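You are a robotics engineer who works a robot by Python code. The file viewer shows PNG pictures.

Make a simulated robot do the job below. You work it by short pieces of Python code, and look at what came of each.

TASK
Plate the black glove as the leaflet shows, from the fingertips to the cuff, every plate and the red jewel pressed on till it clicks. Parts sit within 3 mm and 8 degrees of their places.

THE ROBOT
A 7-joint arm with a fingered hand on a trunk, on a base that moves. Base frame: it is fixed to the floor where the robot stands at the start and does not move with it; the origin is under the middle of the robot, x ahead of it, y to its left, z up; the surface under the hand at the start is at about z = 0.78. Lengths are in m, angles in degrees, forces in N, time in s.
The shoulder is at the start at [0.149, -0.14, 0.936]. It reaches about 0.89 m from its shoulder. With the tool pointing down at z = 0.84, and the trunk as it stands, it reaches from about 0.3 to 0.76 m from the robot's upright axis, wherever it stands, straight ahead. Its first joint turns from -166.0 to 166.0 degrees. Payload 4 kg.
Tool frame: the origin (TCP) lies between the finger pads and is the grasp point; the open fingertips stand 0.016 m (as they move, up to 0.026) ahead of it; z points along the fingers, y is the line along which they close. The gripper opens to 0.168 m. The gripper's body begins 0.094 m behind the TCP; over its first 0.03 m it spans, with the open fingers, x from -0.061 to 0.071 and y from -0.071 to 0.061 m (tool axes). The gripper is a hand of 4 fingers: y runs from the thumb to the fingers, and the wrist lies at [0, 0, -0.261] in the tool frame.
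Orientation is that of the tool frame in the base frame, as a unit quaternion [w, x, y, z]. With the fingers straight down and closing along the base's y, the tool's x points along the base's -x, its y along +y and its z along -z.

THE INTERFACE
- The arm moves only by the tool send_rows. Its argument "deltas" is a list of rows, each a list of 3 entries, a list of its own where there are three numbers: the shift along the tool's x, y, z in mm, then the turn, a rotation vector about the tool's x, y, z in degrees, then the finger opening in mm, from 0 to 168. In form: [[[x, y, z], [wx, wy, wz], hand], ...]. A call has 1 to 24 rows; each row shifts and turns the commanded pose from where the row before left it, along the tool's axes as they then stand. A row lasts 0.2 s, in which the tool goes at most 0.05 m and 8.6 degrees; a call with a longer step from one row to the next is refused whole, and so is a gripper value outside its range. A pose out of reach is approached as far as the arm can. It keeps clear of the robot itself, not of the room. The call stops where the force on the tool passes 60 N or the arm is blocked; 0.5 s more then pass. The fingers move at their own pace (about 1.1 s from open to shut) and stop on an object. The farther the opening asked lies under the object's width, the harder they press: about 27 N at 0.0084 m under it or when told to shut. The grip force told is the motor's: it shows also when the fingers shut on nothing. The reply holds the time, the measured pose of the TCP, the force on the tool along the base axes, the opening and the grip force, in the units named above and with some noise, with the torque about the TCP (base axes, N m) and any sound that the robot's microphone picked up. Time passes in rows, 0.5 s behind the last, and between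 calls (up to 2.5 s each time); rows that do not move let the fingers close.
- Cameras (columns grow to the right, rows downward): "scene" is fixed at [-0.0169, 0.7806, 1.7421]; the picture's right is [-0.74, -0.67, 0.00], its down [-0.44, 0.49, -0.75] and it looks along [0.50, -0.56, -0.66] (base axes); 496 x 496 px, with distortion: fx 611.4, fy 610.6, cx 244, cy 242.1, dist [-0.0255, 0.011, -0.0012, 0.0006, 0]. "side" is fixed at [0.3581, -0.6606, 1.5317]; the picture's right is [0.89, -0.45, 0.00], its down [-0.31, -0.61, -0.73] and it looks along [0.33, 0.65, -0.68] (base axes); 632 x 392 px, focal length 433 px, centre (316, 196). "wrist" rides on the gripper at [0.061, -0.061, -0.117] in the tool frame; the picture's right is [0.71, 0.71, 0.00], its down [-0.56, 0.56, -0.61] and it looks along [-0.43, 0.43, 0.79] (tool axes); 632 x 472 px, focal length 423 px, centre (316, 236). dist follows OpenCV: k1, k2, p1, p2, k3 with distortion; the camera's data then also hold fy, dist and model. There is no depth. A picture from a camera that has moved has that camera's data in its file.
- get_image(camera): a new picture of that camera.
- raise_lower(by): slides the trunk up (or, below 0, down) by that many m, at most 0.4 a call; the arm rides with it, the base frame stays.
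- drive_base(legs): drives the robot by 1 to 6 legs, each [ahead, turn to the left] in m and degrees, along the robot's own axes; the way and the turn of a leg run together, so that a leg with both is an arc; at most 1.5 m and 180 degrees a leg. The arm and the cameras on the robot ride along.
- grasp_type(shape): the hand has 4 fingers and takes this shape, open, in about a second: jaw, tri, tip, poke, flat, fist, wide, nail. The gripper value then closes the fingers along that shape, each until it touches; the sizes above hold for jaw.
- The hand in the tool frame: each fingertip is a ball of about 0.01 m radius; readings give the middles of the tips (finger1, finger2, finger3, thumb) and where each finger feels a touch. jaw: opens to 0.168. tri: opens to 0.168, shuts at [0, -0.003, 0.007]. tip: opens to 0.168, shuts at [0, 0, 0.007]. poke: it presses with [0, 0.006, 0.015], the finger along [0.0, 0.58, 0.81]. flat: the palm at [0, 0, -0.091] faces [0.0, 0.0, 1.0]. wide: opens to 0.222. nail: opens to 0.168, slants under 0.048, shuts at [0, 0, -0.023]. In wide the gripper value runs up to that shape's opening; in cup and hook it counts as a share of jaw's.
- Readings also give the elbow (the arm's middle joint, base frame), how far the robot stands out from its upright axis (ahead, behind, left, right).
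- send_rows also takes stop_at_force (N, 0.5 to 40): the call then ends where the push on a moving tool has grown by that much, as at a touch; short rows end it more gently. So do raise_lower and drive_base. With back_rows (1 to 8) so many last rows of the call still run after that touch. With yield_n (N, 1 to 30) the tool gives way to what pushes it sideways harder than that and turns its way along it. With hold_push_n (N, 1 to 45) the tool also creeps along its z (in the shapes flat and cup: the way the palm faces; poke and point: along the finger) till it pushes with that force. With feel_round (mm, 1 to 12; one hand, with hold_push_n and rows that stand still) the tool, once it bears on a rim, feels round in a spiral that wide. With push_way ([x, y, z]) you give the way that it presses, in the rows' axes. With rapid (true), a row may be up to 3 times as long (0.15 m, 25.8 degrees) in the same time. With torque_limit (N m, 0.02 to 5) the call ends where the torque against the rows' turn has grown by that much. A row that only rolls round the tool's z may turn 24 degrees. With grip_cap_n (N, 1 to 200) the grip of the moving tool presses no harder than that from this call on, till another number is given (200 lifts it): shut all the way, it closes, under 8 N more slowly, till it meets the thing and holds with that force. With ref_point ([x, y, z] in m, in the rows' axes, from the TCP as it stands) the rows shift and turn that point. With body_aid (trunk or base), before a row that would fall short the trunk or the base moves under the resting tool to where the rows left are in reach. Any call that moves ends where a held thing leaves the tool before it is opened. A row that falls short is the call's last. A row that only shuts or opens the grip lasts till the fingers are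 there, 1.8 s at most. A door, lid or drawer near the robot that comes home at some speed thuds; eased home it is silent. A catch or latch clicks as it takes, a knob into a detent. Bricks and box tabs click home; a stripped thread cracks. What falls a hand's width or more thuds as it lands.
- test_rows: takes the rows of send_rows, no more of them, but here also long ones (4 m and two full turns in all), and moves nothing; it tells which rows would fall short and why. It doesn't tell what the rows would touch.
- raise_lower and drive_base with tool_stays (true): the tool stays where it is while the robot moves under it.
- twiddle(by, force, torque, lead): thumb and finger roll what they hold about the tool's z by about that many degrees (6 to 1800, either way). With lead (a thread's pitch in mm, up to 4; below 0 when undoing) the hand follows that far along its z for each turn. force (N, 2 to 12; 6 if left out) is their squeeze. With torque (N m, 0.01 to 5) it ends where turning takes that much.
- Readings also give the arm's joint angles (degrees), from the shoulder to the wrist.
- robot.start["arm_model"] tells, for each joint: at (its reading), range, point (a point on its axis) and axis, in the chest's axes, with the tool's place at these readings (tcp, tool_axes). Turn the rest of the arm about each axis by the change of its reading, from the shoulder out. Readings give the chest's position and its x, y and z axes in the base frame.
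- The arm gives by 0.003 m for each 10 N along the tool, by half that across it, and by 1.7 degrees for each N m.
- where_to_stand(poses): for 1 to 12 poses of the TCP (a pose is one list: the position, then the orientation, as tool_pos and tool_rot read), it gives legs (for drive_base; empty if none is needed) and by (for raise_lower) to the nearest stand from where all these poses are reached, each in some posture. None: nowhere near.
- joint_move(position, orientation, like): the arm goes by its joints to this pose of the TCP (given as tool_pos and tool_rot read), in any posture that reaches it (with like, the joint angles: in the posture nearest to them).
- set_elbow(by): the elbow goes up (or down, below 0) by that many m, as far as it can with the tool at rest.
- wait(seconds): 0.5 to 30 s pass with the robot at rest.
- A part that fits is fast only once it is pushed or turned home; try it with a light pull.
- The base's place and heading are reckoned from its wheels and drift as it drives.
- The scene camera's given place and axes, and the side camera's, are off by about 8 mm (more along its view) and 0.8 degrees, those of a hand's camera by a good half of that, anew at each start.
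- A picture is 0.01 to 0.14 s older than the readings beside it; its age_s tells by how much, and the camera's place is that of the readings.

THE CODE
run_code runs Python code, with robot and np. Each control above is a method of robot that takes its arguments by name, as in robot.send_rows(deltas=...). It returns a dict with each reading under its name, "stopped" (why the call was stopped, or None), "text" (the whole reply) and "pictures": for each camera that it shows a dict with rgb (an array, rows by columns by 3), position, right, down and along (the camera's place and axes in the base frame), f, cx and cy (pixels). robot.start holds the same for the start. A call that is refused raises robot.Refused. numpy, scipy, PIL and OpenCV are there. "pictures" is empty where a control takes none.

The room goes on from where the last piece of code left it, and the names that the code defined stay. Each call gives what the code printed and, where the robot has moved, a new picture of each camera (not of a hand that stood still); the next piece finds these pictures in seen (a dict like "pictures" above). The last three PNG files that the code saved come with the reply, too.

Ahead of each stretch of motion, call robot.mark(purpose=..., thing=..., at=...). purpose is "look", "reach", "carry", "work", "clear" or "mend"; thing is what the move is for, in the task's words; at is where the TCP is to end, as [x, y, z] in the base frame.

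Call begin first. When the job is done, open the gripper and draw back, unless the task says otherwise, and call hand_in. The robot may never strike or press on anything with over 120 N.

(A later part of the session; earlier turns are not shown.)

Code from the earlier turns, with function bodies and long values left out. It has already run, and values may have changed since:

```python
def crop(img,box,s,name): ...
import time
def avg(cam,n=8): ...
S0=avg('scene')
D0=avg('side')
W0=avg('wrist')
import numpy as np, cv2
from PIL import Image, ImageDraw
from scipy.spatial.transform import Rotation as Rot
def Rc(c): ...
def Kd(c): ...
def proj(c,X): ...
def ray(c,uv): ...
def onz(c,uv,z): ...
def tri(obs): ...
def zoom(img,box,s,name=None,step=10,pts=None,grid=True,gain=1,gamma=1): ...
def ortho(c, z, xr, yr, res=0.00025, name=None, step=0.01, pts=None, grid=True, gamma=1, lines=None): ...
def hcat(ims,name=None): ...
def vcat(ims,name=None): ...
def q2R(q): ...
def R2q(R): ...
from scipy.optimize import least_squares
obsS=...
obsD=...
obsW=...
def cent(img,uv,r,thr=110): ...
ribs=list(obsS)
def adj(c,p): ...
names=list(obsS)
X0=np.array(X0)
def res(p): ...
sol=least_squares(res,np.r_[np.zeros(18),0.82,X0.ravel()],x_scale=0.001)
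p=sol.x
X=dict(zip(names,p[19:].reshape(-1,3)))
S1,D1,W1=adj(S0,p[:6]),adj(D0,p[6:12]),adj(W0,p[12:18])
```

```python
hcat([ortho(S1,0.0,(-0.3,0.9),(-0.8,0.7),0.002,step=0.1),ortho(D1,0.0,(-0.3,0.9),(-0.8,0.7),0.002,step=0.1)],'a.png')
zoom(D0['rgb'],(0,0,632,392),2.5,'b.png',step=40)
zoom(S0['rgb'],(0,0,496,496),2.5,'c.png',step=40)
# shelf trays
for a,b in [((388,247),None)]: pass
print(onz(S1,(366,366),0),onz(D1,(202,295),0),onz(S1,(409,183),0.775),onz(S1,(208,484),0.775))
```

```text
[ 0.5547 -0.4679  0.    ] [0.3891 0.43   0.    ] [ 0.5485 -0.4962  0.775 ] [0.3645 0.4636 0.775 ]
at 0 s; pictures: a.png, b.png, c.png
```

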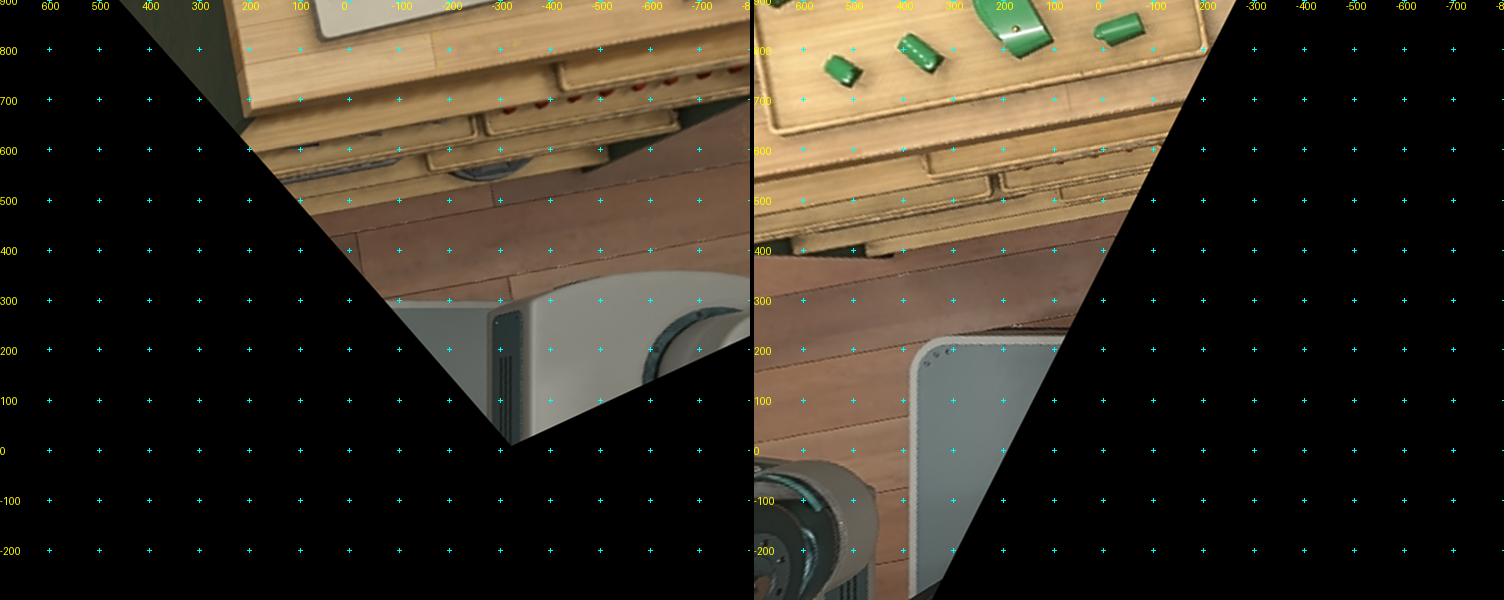

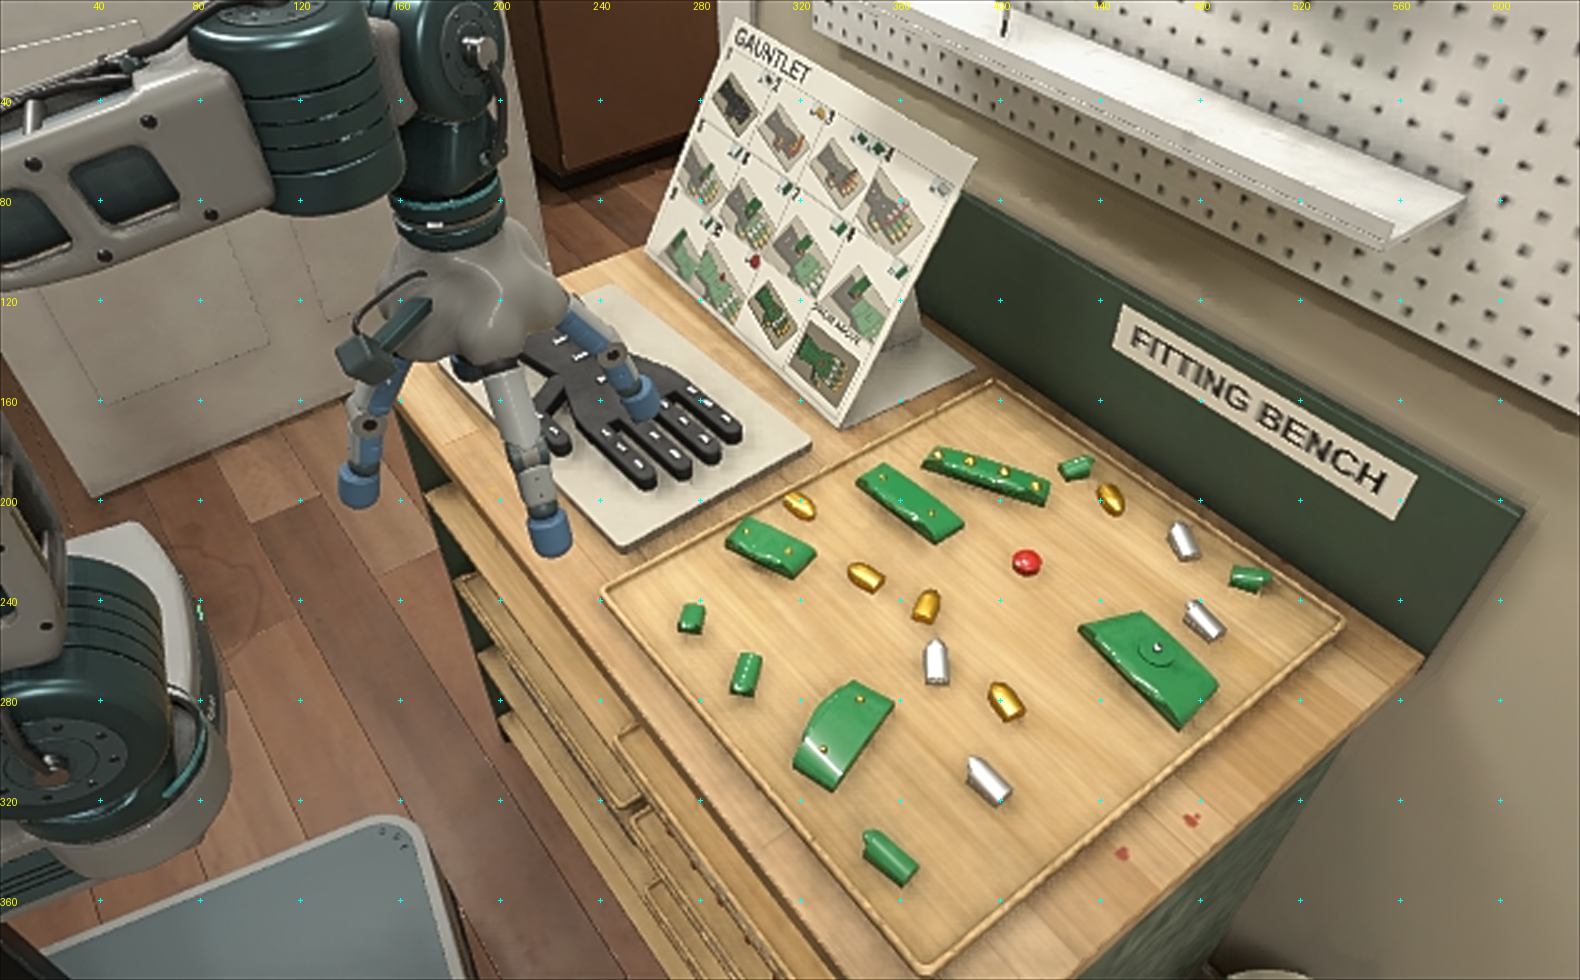

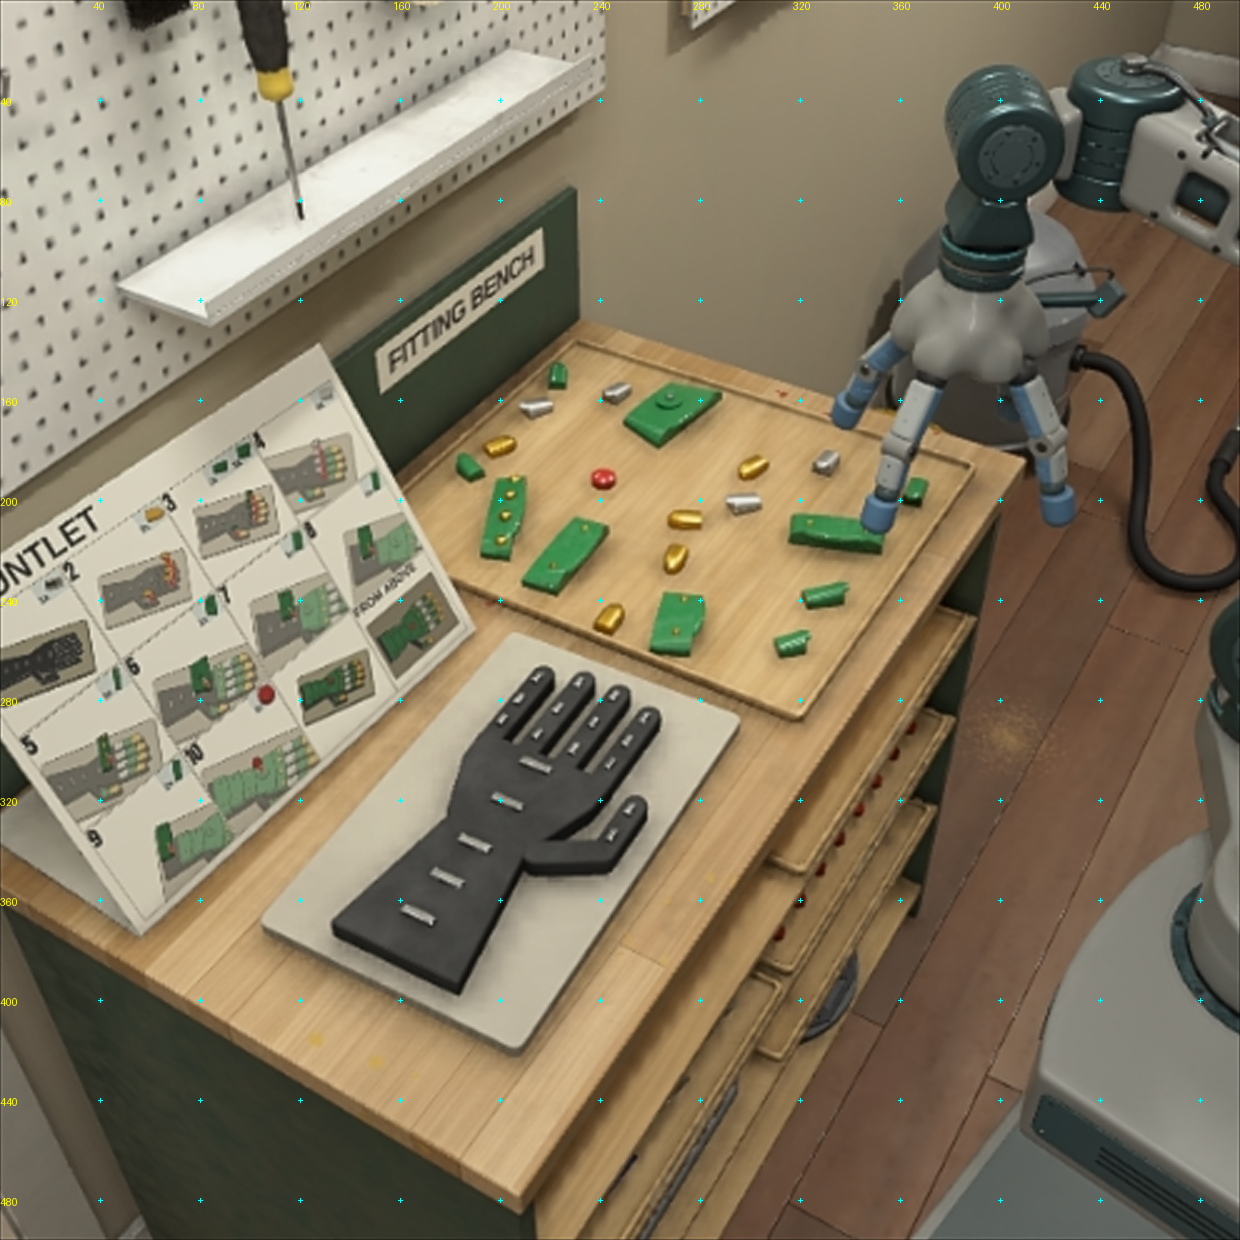

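```python
th=np.arctan2(0.5485-0.3645,0.4636+0.4962); U=np.array([np.cos(th),np.sin(th),0]); V=np.array([-np.sin(th),np.cos(th),0])
uvz=lambda P:np.array([P@U,P@V,P[2]])
print(np.degrees(th))
for nm,a,b in [('bb top',(228.5,74.5),(607,205)),('bb bot',(232,127.5),(569,264)),('shelf front bot',(206,20),(552,99.5)),('shelf back',(236.5,23.5),(585,79)),('leaf TR',(127.5,137.3),(390.5,63.2)),('leaf BR',(189.5,252),(336,171)),('leaf BL',(56,373.5),(258,100))]:
    P_,e=tri([(S1,a),(D1,b)]); print(nm,P_,uvz(P_),e)
hcat([zoom(S0['rgb'],(170,0,270,140),6),zoom(D0['rgb'],(510,50,632,290),4)],'a.png')
for nm,xy in dict(gold=(0.977,-0.135),g1=(0.975,-0.083),g2=(1.02,-0.272),s1=(0.998,-0.212),s2=(0.95,-0.294)).items(): print(nm,uvz(np.r_[xy,0]))
```

```text
10.852311856998483
bb top [ 1.1094 -0.3986  0.9448] [ 1.0145 -0.6003  0.9448] [array([0.09, 0.17]), array([ 0.21, -0.22])]
bb bot [ 1.1045 -0.4026  0.77  ] [ 1.0089 -0.6034  0.77  ] [array([0.25, 0.35]), array([ 0.43, -0.45])]
shelf front bot [ 1.0363 -0.2603  1.1409] [ 0.9687 -0.4507  1.1409] [array([4.09, 9.13]), array([  8.98, -12.13])]
shelf back [ 0.9992 -0.3071  1.1702] [ 0.9235 -0.4897  1.1702] [array([-2.81, -7.97]), array([-9.24, 11.11])]
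leaf TR [0.9425 0.1018 1.04  ] [ 0.9448 -0.0774  1.04  ] [array([-0.36, -0.59]), array([-0.36,  0.55])]
leaf BR [0.7958 0.0835 0.7778] [ 0.7973 -0.0678  0.7778] [array([-0.44, -0.46]), array([-0.38,  0.43])]
leaf BL [0.7397 0.4992 0.7791] [0.8204 0.351  0.7791] [array([-0.36, -0.37]), array([-0.2 ,  0.24])]
gold [ 0.9341 -0.3165  0.    ]
g1 [ 0.9419 -0.2651  0.    ]
g2 [ 0.9505 -0.4592  0.    ]
s1 [ 0.9402 -0.3961  0.    ]
s2 [ 0.8777 -0.4676  0.    ]
at 0 s; pictures: a.png
```

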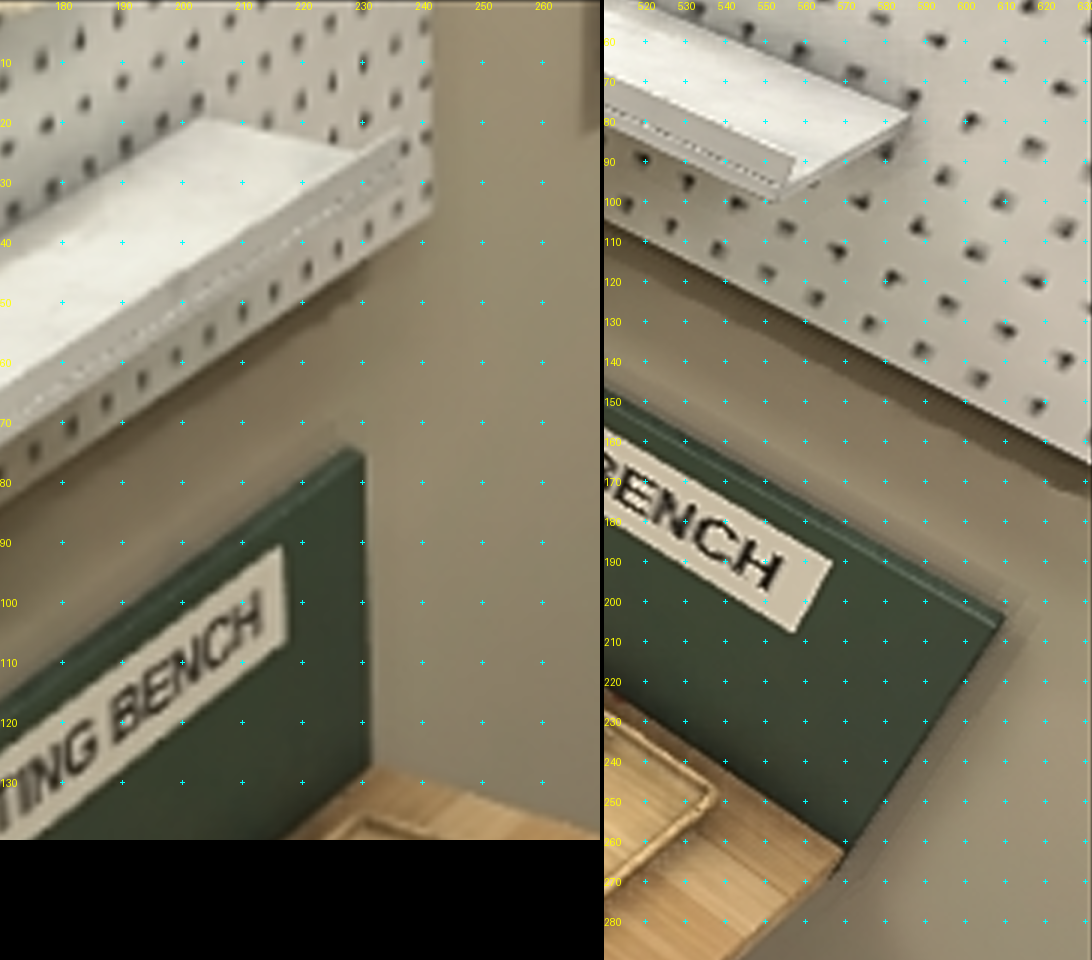

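```python
for nm,a,b in [('shelf front bot',(236.5,27.5),(552,99.5)),('shelf front top',(236,20.5),(557,89)),('shelf back',(204,19.5),(585,78.5)),('bb top front',(230,75.5),(608,206.5)),('bb bot',(231.5,127),(570,262))]:
    P_,e=tri([(S1,a),(D1,b)]); print(nm,P_,uvz(P_),e)
TR=tri([(S1,(127.5,137.3)),(D1,(390.5,63.2))])[0];BR=tri([(S1,(189.5,252)),(D1,(336,171))])[0];BL=tri([(S1,(56,373.5)),(D1,(258,100))])[0]
def leaf(c,a=(0,1),b=(0,1),n=1500):
    w=np.linalg.norm(BR-BL)*(a[1]-a[0]);h=np.linalg.norm(TR-BR)*(b[1]-b[0])
    s,t=np.meshgrid(np.linspace(*a,n),np.linspace(b[1],b[0],int(n*h/w)))
    Pp=BL+s[...,None]*(BR-BL)+t[...,None]*(TR-BR)
    uv=proj(c,Pp).astype(np.float32); return Image.fromarray(cv2.remap(c['rgb'],uv[...,0],uv[...,1],cv2.INTER_LANCZOS4))
leaf(S1).save('a.png'); leaf(D1).save('b.png'); leaf(W1,(0.5,1),(0,0.6),1200).save('c.png')
```

```text
shelf front bot [ 0.9755 -0.2908  1.1512] [ 0.9033 -0.4693  1.1512] [array([0.04, 0.1 ]), array([ 0.11, -0.14])]
shelf front top [ 0.9767 -0.2905  1.169 ] [ 0.9046 -0.4692  1.169 ] [array([-0.08, -0.19]), array([-0.21,  0.27])]
shelf back [ 1.07   -0.2734  1.1542] [ 0.9994 -0.4699  1.1542] [array([-0.23, -0.61]), array([-0.65,  0.82])]
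bb top front [ 1.1076 -0.4018  0.9427] [ 1.0122 -0.6031  0.9427] [array([-0.19, -0.35]), array([-0.44,  0.45])]
bb bot [ 1.1062 -0.4012  0.7729] [ 1.0109 -0.6023  0.7729] [array([0.01, 0.01]), array([ 0.01, -0.01])]
at 0 s; pictures: a.png, b.png, c.png
```

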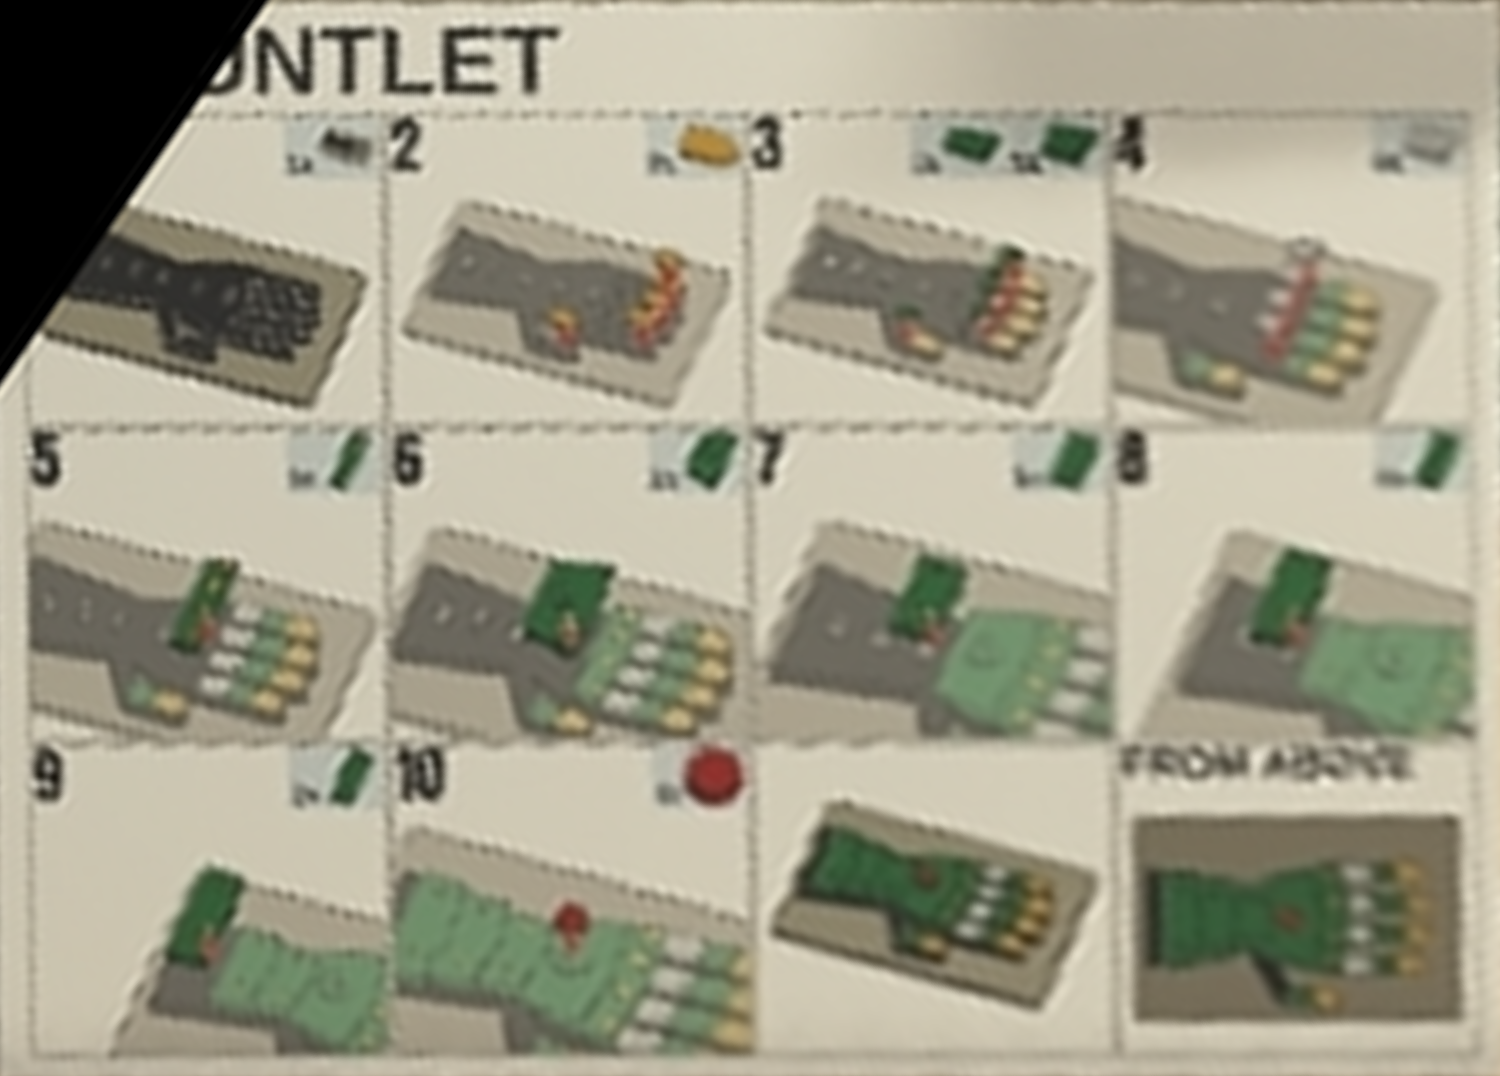

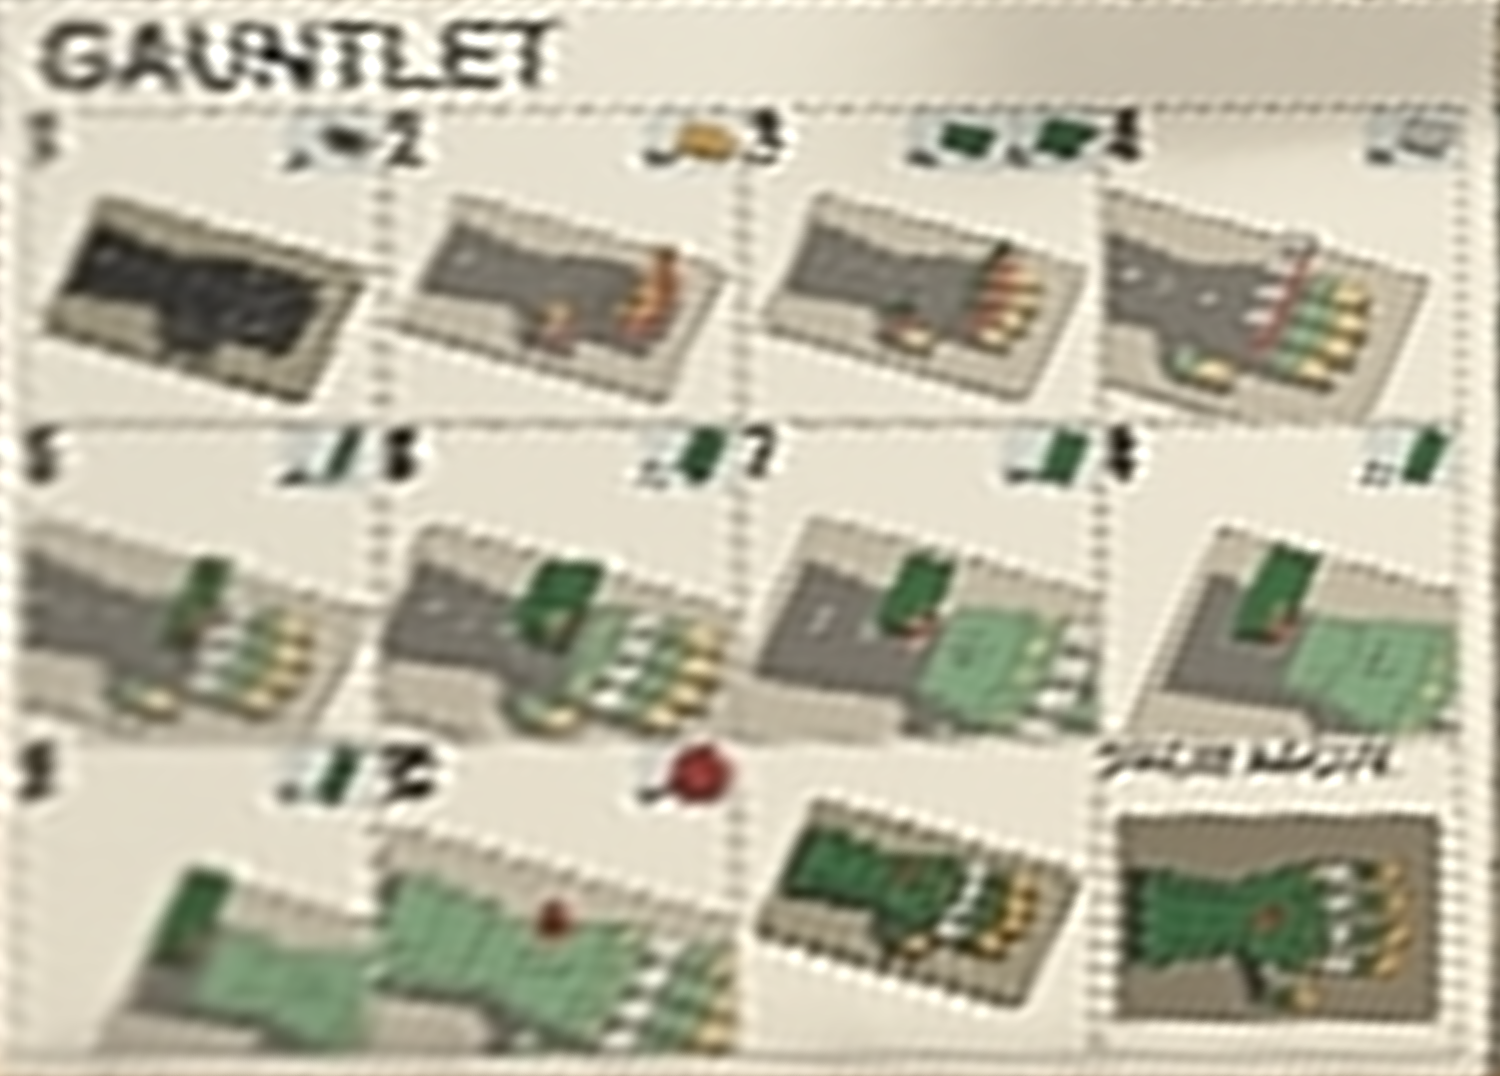

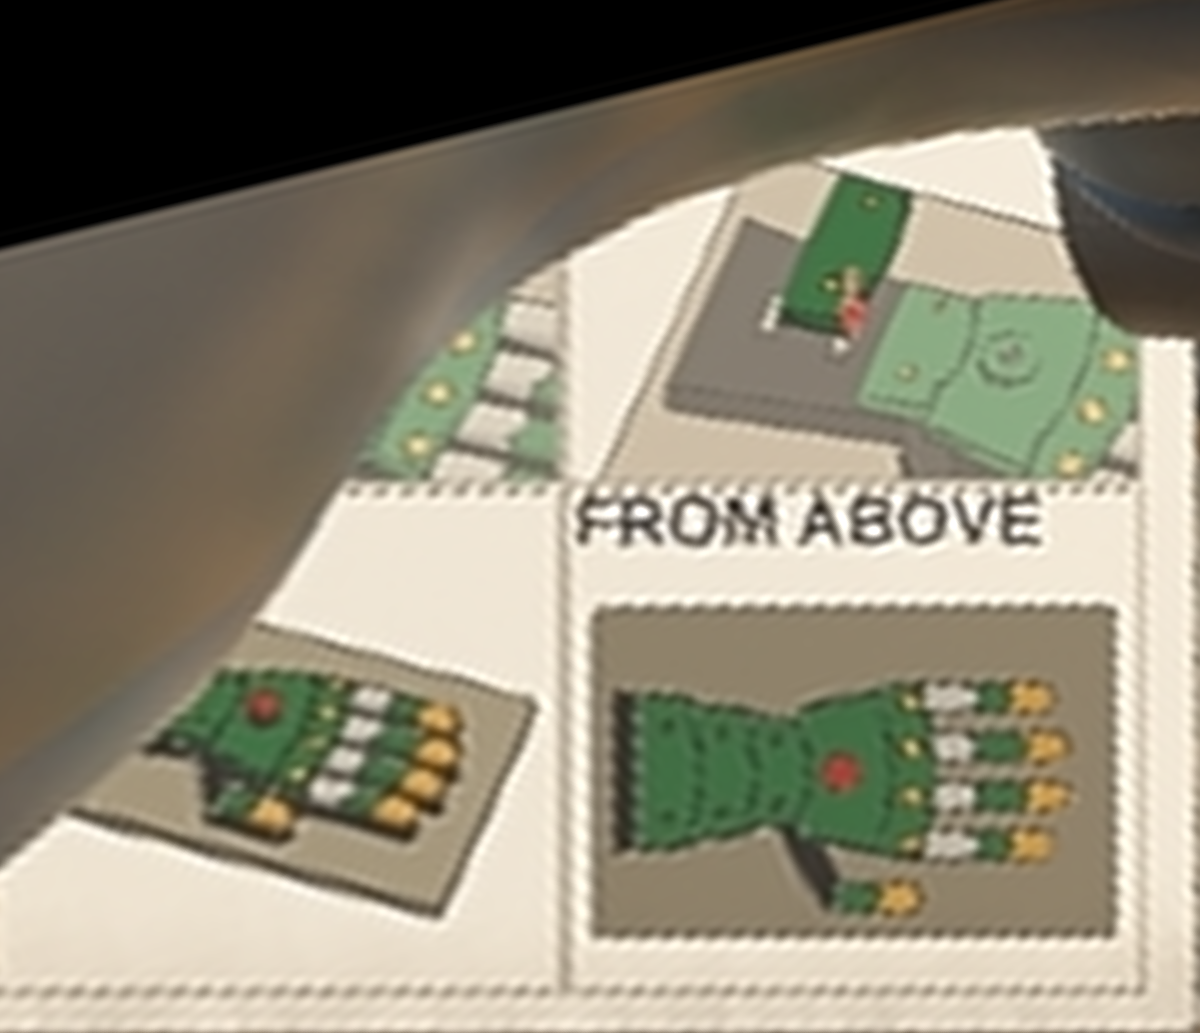

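```python
W0b=avg('wrist',24); W1['rgb']=W0b['rgb']
vcat([hcat([zoom(W1['rgb'],(130,62,190,125),10),zoom(W1['rgb'],(210,110,270,165),10)]),hcat([zoom(W1['rgb'],(100,190,160,240),10),zoom(W1['rgb'],(180,238,240,285),10)])],'a.png')
vcat([hcat([zoom(D1['rgb'],(335,322,378,362),14),zoom(D1['rgb'],(375,292,415,330),14)]),hcat([zoom(D1['rgb'],(355,245,420,295),10),zoom(D1['rgb'],(465,220,520,265),10)])],'b.png')
zoom(W1['rgb'],(165,185,260,255),12,'c.png')
```

```text
at 0 s; pictures: a.png, b.png, c.png
```

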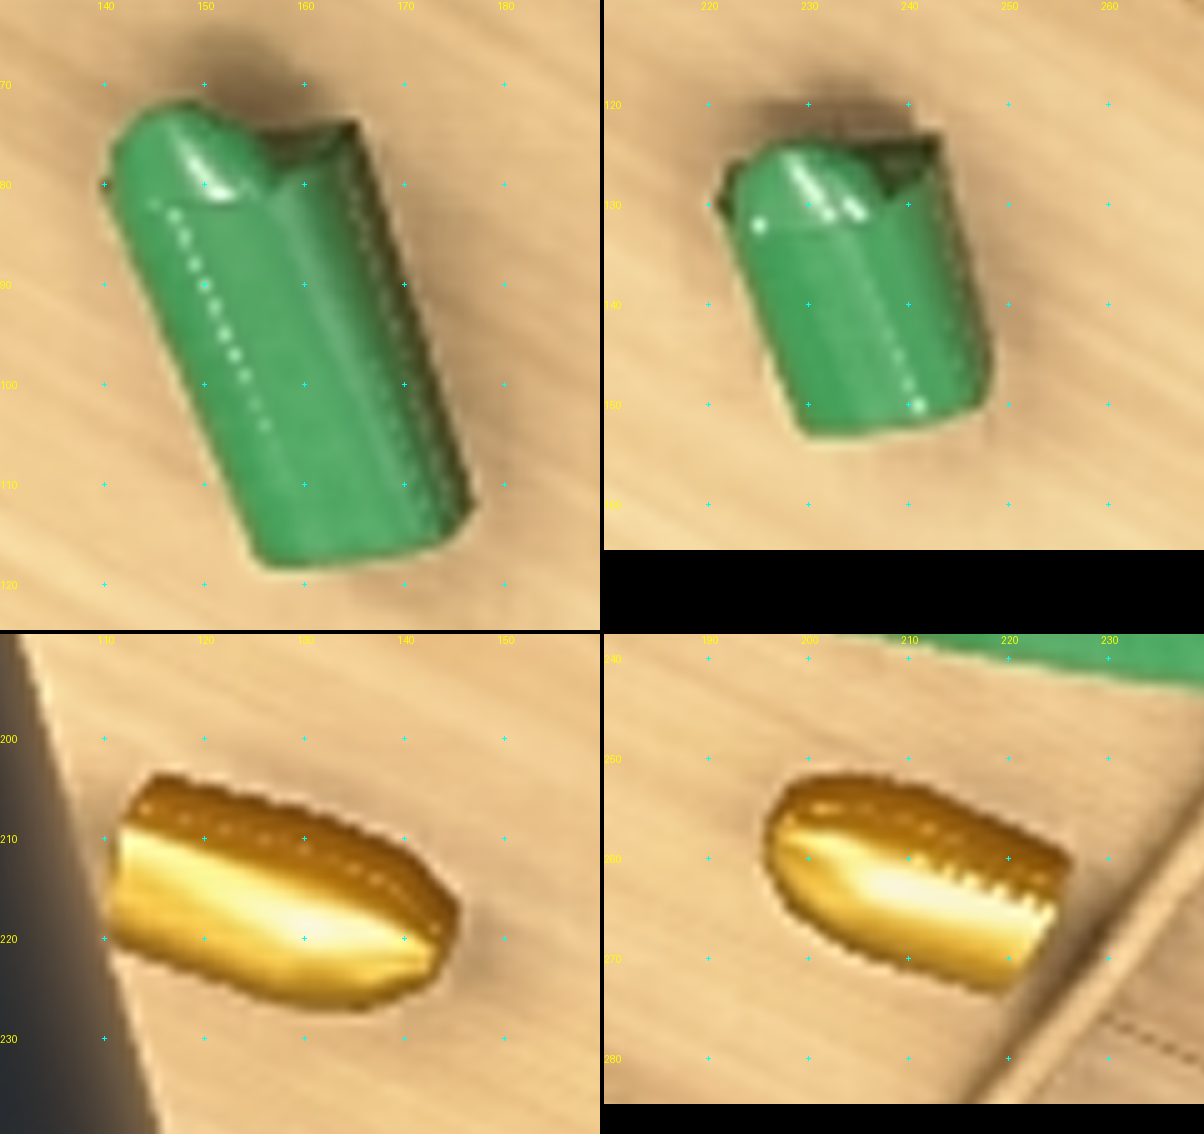

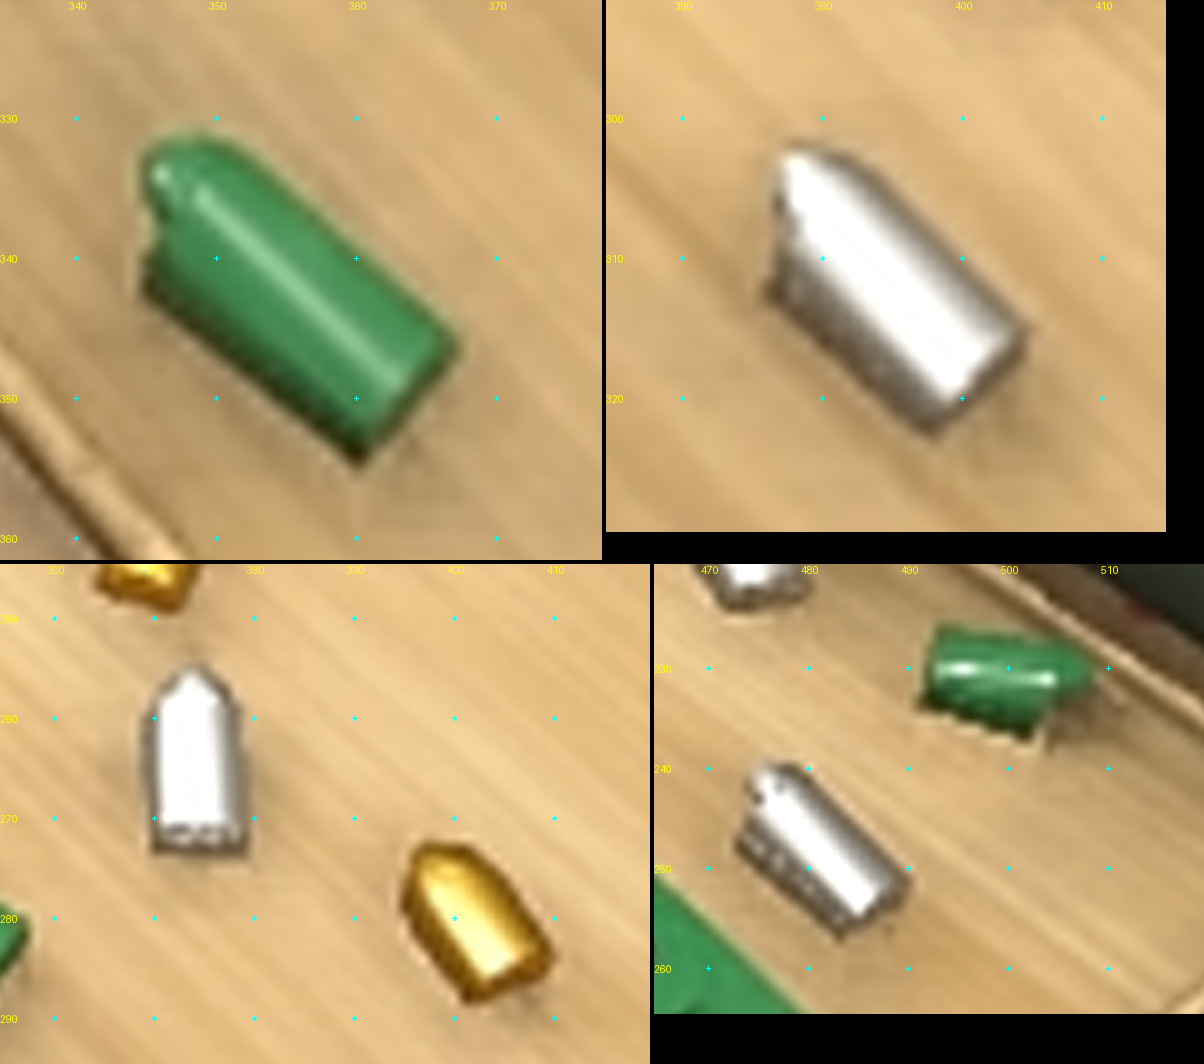

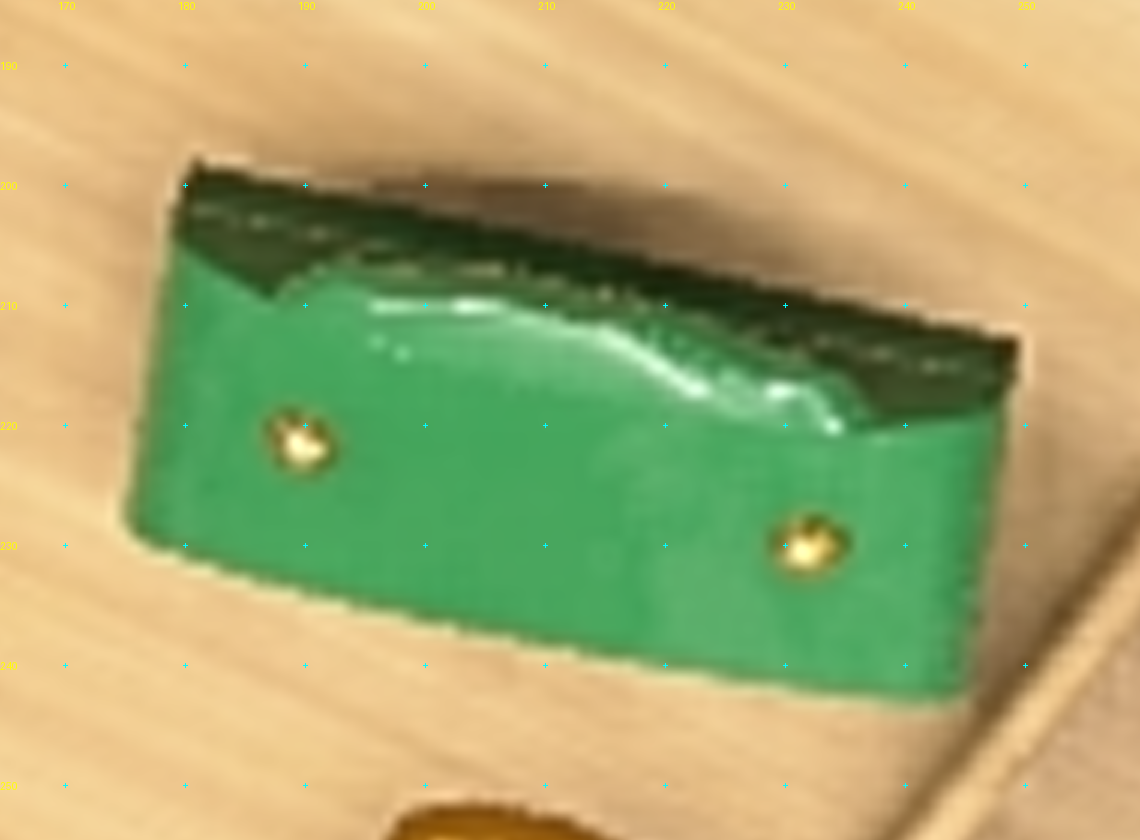

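```python
lib2=r'''
from scipy.spatial import ConvexHull
from scipy.optimize import least_squares
from scipy import ndimage as ndi
def score(img,kind):
    a=img.astype(float)+4; R,G,B=a[...,0],a[...,1],a[...,2]
    if kind=='green': return (G-0.93*R)/(0.5*(R+G))*5
    if kind=='gold':
        s1=(0.47-B/R)*8; s2=(G/R-0.895)*14
        return np.maximum(s1,s2)
    if kind=='silver': return (B/R-0.70)*8
    if kind=='red': return (0.6-G/R)*5
def contour(c,kind,uv,r,up=4,sc=None,excl=None):
    img=c['rgb']; H,W=img.shape[:2]
    x0,y0=max(0,int(uv[0]-r)),max(0,int(uv[1]-r)); x1,y1=min(W,int(uv[0]+r)),min(H,int(uv[1]+r))
    sub=cv2.resize(img[y0:y1,x0:x1],None,fx=up,fy=up,interpolation=cv2.INTER_LINEAR)
    s=(sc or score)(sub,kind); m=(s>0).astype(np.uint8)
    m=cv2.morphologyEx(m,cv2.MORPH_CLOSE,cv2.getStructuringElement(cv2.MORPH_ELLIPSE,(2*up+1,2*up+1)))
    m=ndi.binary_fill_holes(m).astype(np.uint8)
    m=cv2.morphologyEx(m,cv2.MORPH_OPEN,cv2.getStructuringElement(cv2.MORPH_ELLIPSE,(up+1,up+1)))
    n,lab=cv2.connectedComponents(m)
    if n<2: return None
    cu,cv_=(uv[0]-x0+0.5)*up,(uv[1]-y0+0.5)*up
    yy,xx=np.nonzero(lab); dd=(xx-cu)**2+(yy-cv_)**2
    near=dd<max(dd.min()*1.5,(r*up*0.2)**2)
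    l=np.bincount(lab[yy[near],xx[near]]).argmax()
    cs,_=cv2.findContours((lab==l).astype(np.uint8),cv2.RETR_EXTERNAL,cv2.CHAIN_APPROX_NONE)
    k=max(cs,key=len)[:,0,:].astype(float)
    k=k[(k[:,0]>0)&(k[:,1]>0)&(k[:,0]<m.shape[1]-1)&(k[:,1]<m.shape[0]-1)]
    return (k[::up]+0.5)/up-0.5+[x0,y0]
def sdpoly(Pn,Q):
    h=ConvexHull(Pn); Vv=Pn[h.vertices]; A=Vv; B=np.roll(Vv,-1,0); E=B-A
    D=Q[:,None,:]-A[None]; t=np.clip((D*E).sum(-1)/(E*E).sum(-1),0,1)
    d=np.linalg.norm(D-t[...,None]*E,axis=-1).min(1)
    ins=(Q@h.equations[:,:2].T+h.equations[:,2]).max(1)<0
    return np.where(ins,-d,d)
def sdsil(c,pieces,Q): return np.min([sdpoly(proj(c,p),Q) for p in pieces],0)
def arch(x,w,hw,h,e=2.0,n=11,z0=0):
    a=np.linspace(0,np.pi,n); y=w/2*np.sign(np.cos(a))*np.abs(np.cos(a))**(2/e); z=hw+(h-hw)*np.sin(a).clip(0)**(2/e)
    return np.r_[np.c_[np.full(n,x),y,z],[[x,-w/2,z0],[x,w/2,z0]]]
def m_plate(L,w,hw,hr,hf,tl,tw,tz,e=2.0):
    body=np.r_[arch(-L/2,w,hw,hr,e),arch(L/2,w,hw,hf,e)]
    T=[]
    for s in(0,0.5,0.8,1):
        k=np.sqrt(1-(0.93*s)**2); T.append(arch(L/2+tl*s,tw*k,tz,tz+(hf-tz)*k,2,7,tz))
    return [body/1000,np.concatenate(T)/1000]
def m_gold(L,w,hw,h,ln,wn,hn,pw=2.0,e=2.0):
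    T=[arch(-L/2,w,hw,h,e)]
    for s in np.linspace(0,1,6):
        k=s**pw; hh=h+(hn-h)*k; T.append(arch(L/2-ln+ln*s,w+(wn-w)*k,min(hw,hh*hw/h),hh,e))
    return [np.concatenate(T)/1000]
def place(pieces,pos,yaw,R=None):
    R=Rot.from_euler('z',yaw,degrees=True).as_matrix() if R is None else R
    return [p@R.T+np.asarray(pos) for p in pieces]
def overlay(c,pieces,Q=None,s=8,m=8,box=None):
    uv=np.concatenate([proj(c,p) for p in pieces]); 
    if box is None: box=(uv[:,0].min()-m,uv[:,1].min()-m,uv[:,0].max()+m,uv[:,1].max()+m)
    box=[int(b) for b in box]
    im=zoom(c['rgb'],box,s,grid=False); d=ImageDraw.Draw(im)
    f=lambda p:((p[0]-box[0]+0.5)*s-0.5,(p[1]-box[1]+0.5)*s-0.5)
    for p in pieces:
        u=proj(c,p); v=u[ConvexHull(u).vertices]; d.line([f(a) for a in v]+[f(v[0])],fill=(255,0,255))
    if Q is not None:
        for q in Q: x,y=f(q); d.ellipse([x-1,y-1,x+1,y+1],fill=(0,255,255))
    return im
'''
open('lib2.py','w').write(lib2); exec(lib2)
parts={ # kind,x,y,yaw(front)
'Ga':('gold',0.703,-0.007,-80),'Gb':('gold',0.715,-0.113,110),'Gc':('gold',0.745,-0.168,35),'Gd':('gold',0.749,-0.282,95),'Ge':('gold',0.977,-0.135,-110),
'gs1':('short',0.555,-0.087,-120),'gs2':('short',0.973,-0.084,-5),'gs3':('short',1.019,-0.272,-30),'gl1':('long',0.572,-0.161,-120),'gl2':('long',0.596,-0.358,110),
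'S1':('silver',0.717,-0.227,58),'S2':('silver',0.695,-0.339,100),'S3':('silver',0.997,-0.213,58),'S4':('silver',0.950,-0.294,90)}
col=dict(gold='gold',short='green',long='green',silver='silver')
CT={}
for k,(kind,x,y,yw) in parts.items():
    for cn,c in(('S',S1),('D',D1),('W',W1)):
        if cn=='W' and k not in('Ga','Gb','gs1','gl1'): continue
        uv=proj(c,[x,y,0.786]); CT[k,cn]=contour(c,col[kind],uv,34 if cn=='W' else 17)
def model(kind,q):
    if kind=='gold': return m_gold(*q)
    return m_plate(*q)
Q0=dict(gold=[34,19,8,13,18,7,9,2],short=[24,19,8,13,16,7,12,13],long=[35,19,8,13,16,7,12,13],silver=[32,19,8,13,16,7,12,13])
kinds=list(Q0); pk=list(parts); cams=dict(S=S1,D=D1,W=W1)
def unpack(p):
    q={k:p[8*i:8*i+8] for i,k in enumerate(kinds)}; po={k:p[36+3*i:39+3*i] for i,k in enumerate(pk)}
    return q,po,p[32],p[33:36]
def res(p):
    q,po,z,bias=unpack(p); r=[]
    for (k,cn),Qc in CT.items():
        kind=parts[k][0]; pcs=place(model(kind,q[kind]),[po[k][0]/1000,po[k][1]/1000,z/1000],po[k][2])
        r.append((sdsil(cams[cn],pcs,Qc)-bias['SDW'.index(cn)])/0.4)
    for k in kinds: r.append((q[k]-Q0[k])/np.array([5,3,2,3,4,3,3,1 if k=='gold' else 3]))
    r.append(bias/0.2)
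    return np.concatenate(r)
p0=np.r_[np.concatenate([Q0[k] for k in kinds]),779,0,0,0,np.concatenate([[parts[k][1]*1000,parts[k][2]*1000,parts[k][3]] for k in pk])].astype(float)
t=time.time(); sol=least_squares(res,p0,loss='soft_l1',diff_step=None,max_nfev=25); print(time.time()-t,sol.cost,len(sol.fun))
QQ,PO,ZT,bias=unpack(sol.x); print(ZT,bias)
for k in QQ: print(k,QQ[k].round(1))
for k in PO: print(k,PO[k].round(1))
def ov(k,cn,s): 
    kind=parts[k][0]; return overlay(cams[cn],place(model(kind,QQ[kind]),[PO[k][0]/1000,PO[k][1]/1000,ZT/1000],PO[k][2]),CT[k,cn],s,m=4)
hcat([ov(k,'W',9) for k in('Ga','Gb','gs1','gl1')],'a.png')
vcat([hcat([ov(k,cn,8) for k in ks]) for ks in (pk[:7],pk[7:]) for cn in 'SD'],'b.png')
```

```text
115.65495109558105 1618.6220991657187 1562
782.4981948478727 [0.5083 0.4822 0.7897]
gold [34.1 18.6  7.7  8.4 14.1  5.4  4.7  2.7]
short [23.9 18.7  6.6 11.2 18.8  6.6 15.3 10.7]
long [35.1 19.5  3.8 11.9 18.5  7.  14.8 11.6]
silver [22.1 13.7  7.   8.3 14.9 11.3 15.4 11.8]
Ga [702.6  -5.6 -76.9]
Gb [ 712.7 -112.   112.8]
Gc [ 746.5 -166.6   40.6]
Gd [ 748.6 -280.5   86.1]
Ge [ 976.6 -135.5 -106.6]
gs1 [ 553.8  -86.6 -125.7]
gs2 [971.4 -84.  -11.5]
gs3 [1020.  -271.3  -49.1]
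gl1 [ 570.8 -162.1 -128.2]
gl2 [ 596.5 -357.7  113.6]
S1 [ 716.8 -228.6   64.9]
S2 [ 695.1 -341.2  106.2]
S3 [ 998.2 -214.8   76.7]
S4 [ 950.6 -295.5  101.2]
at 0 s; pictures: a.png, b.png
```

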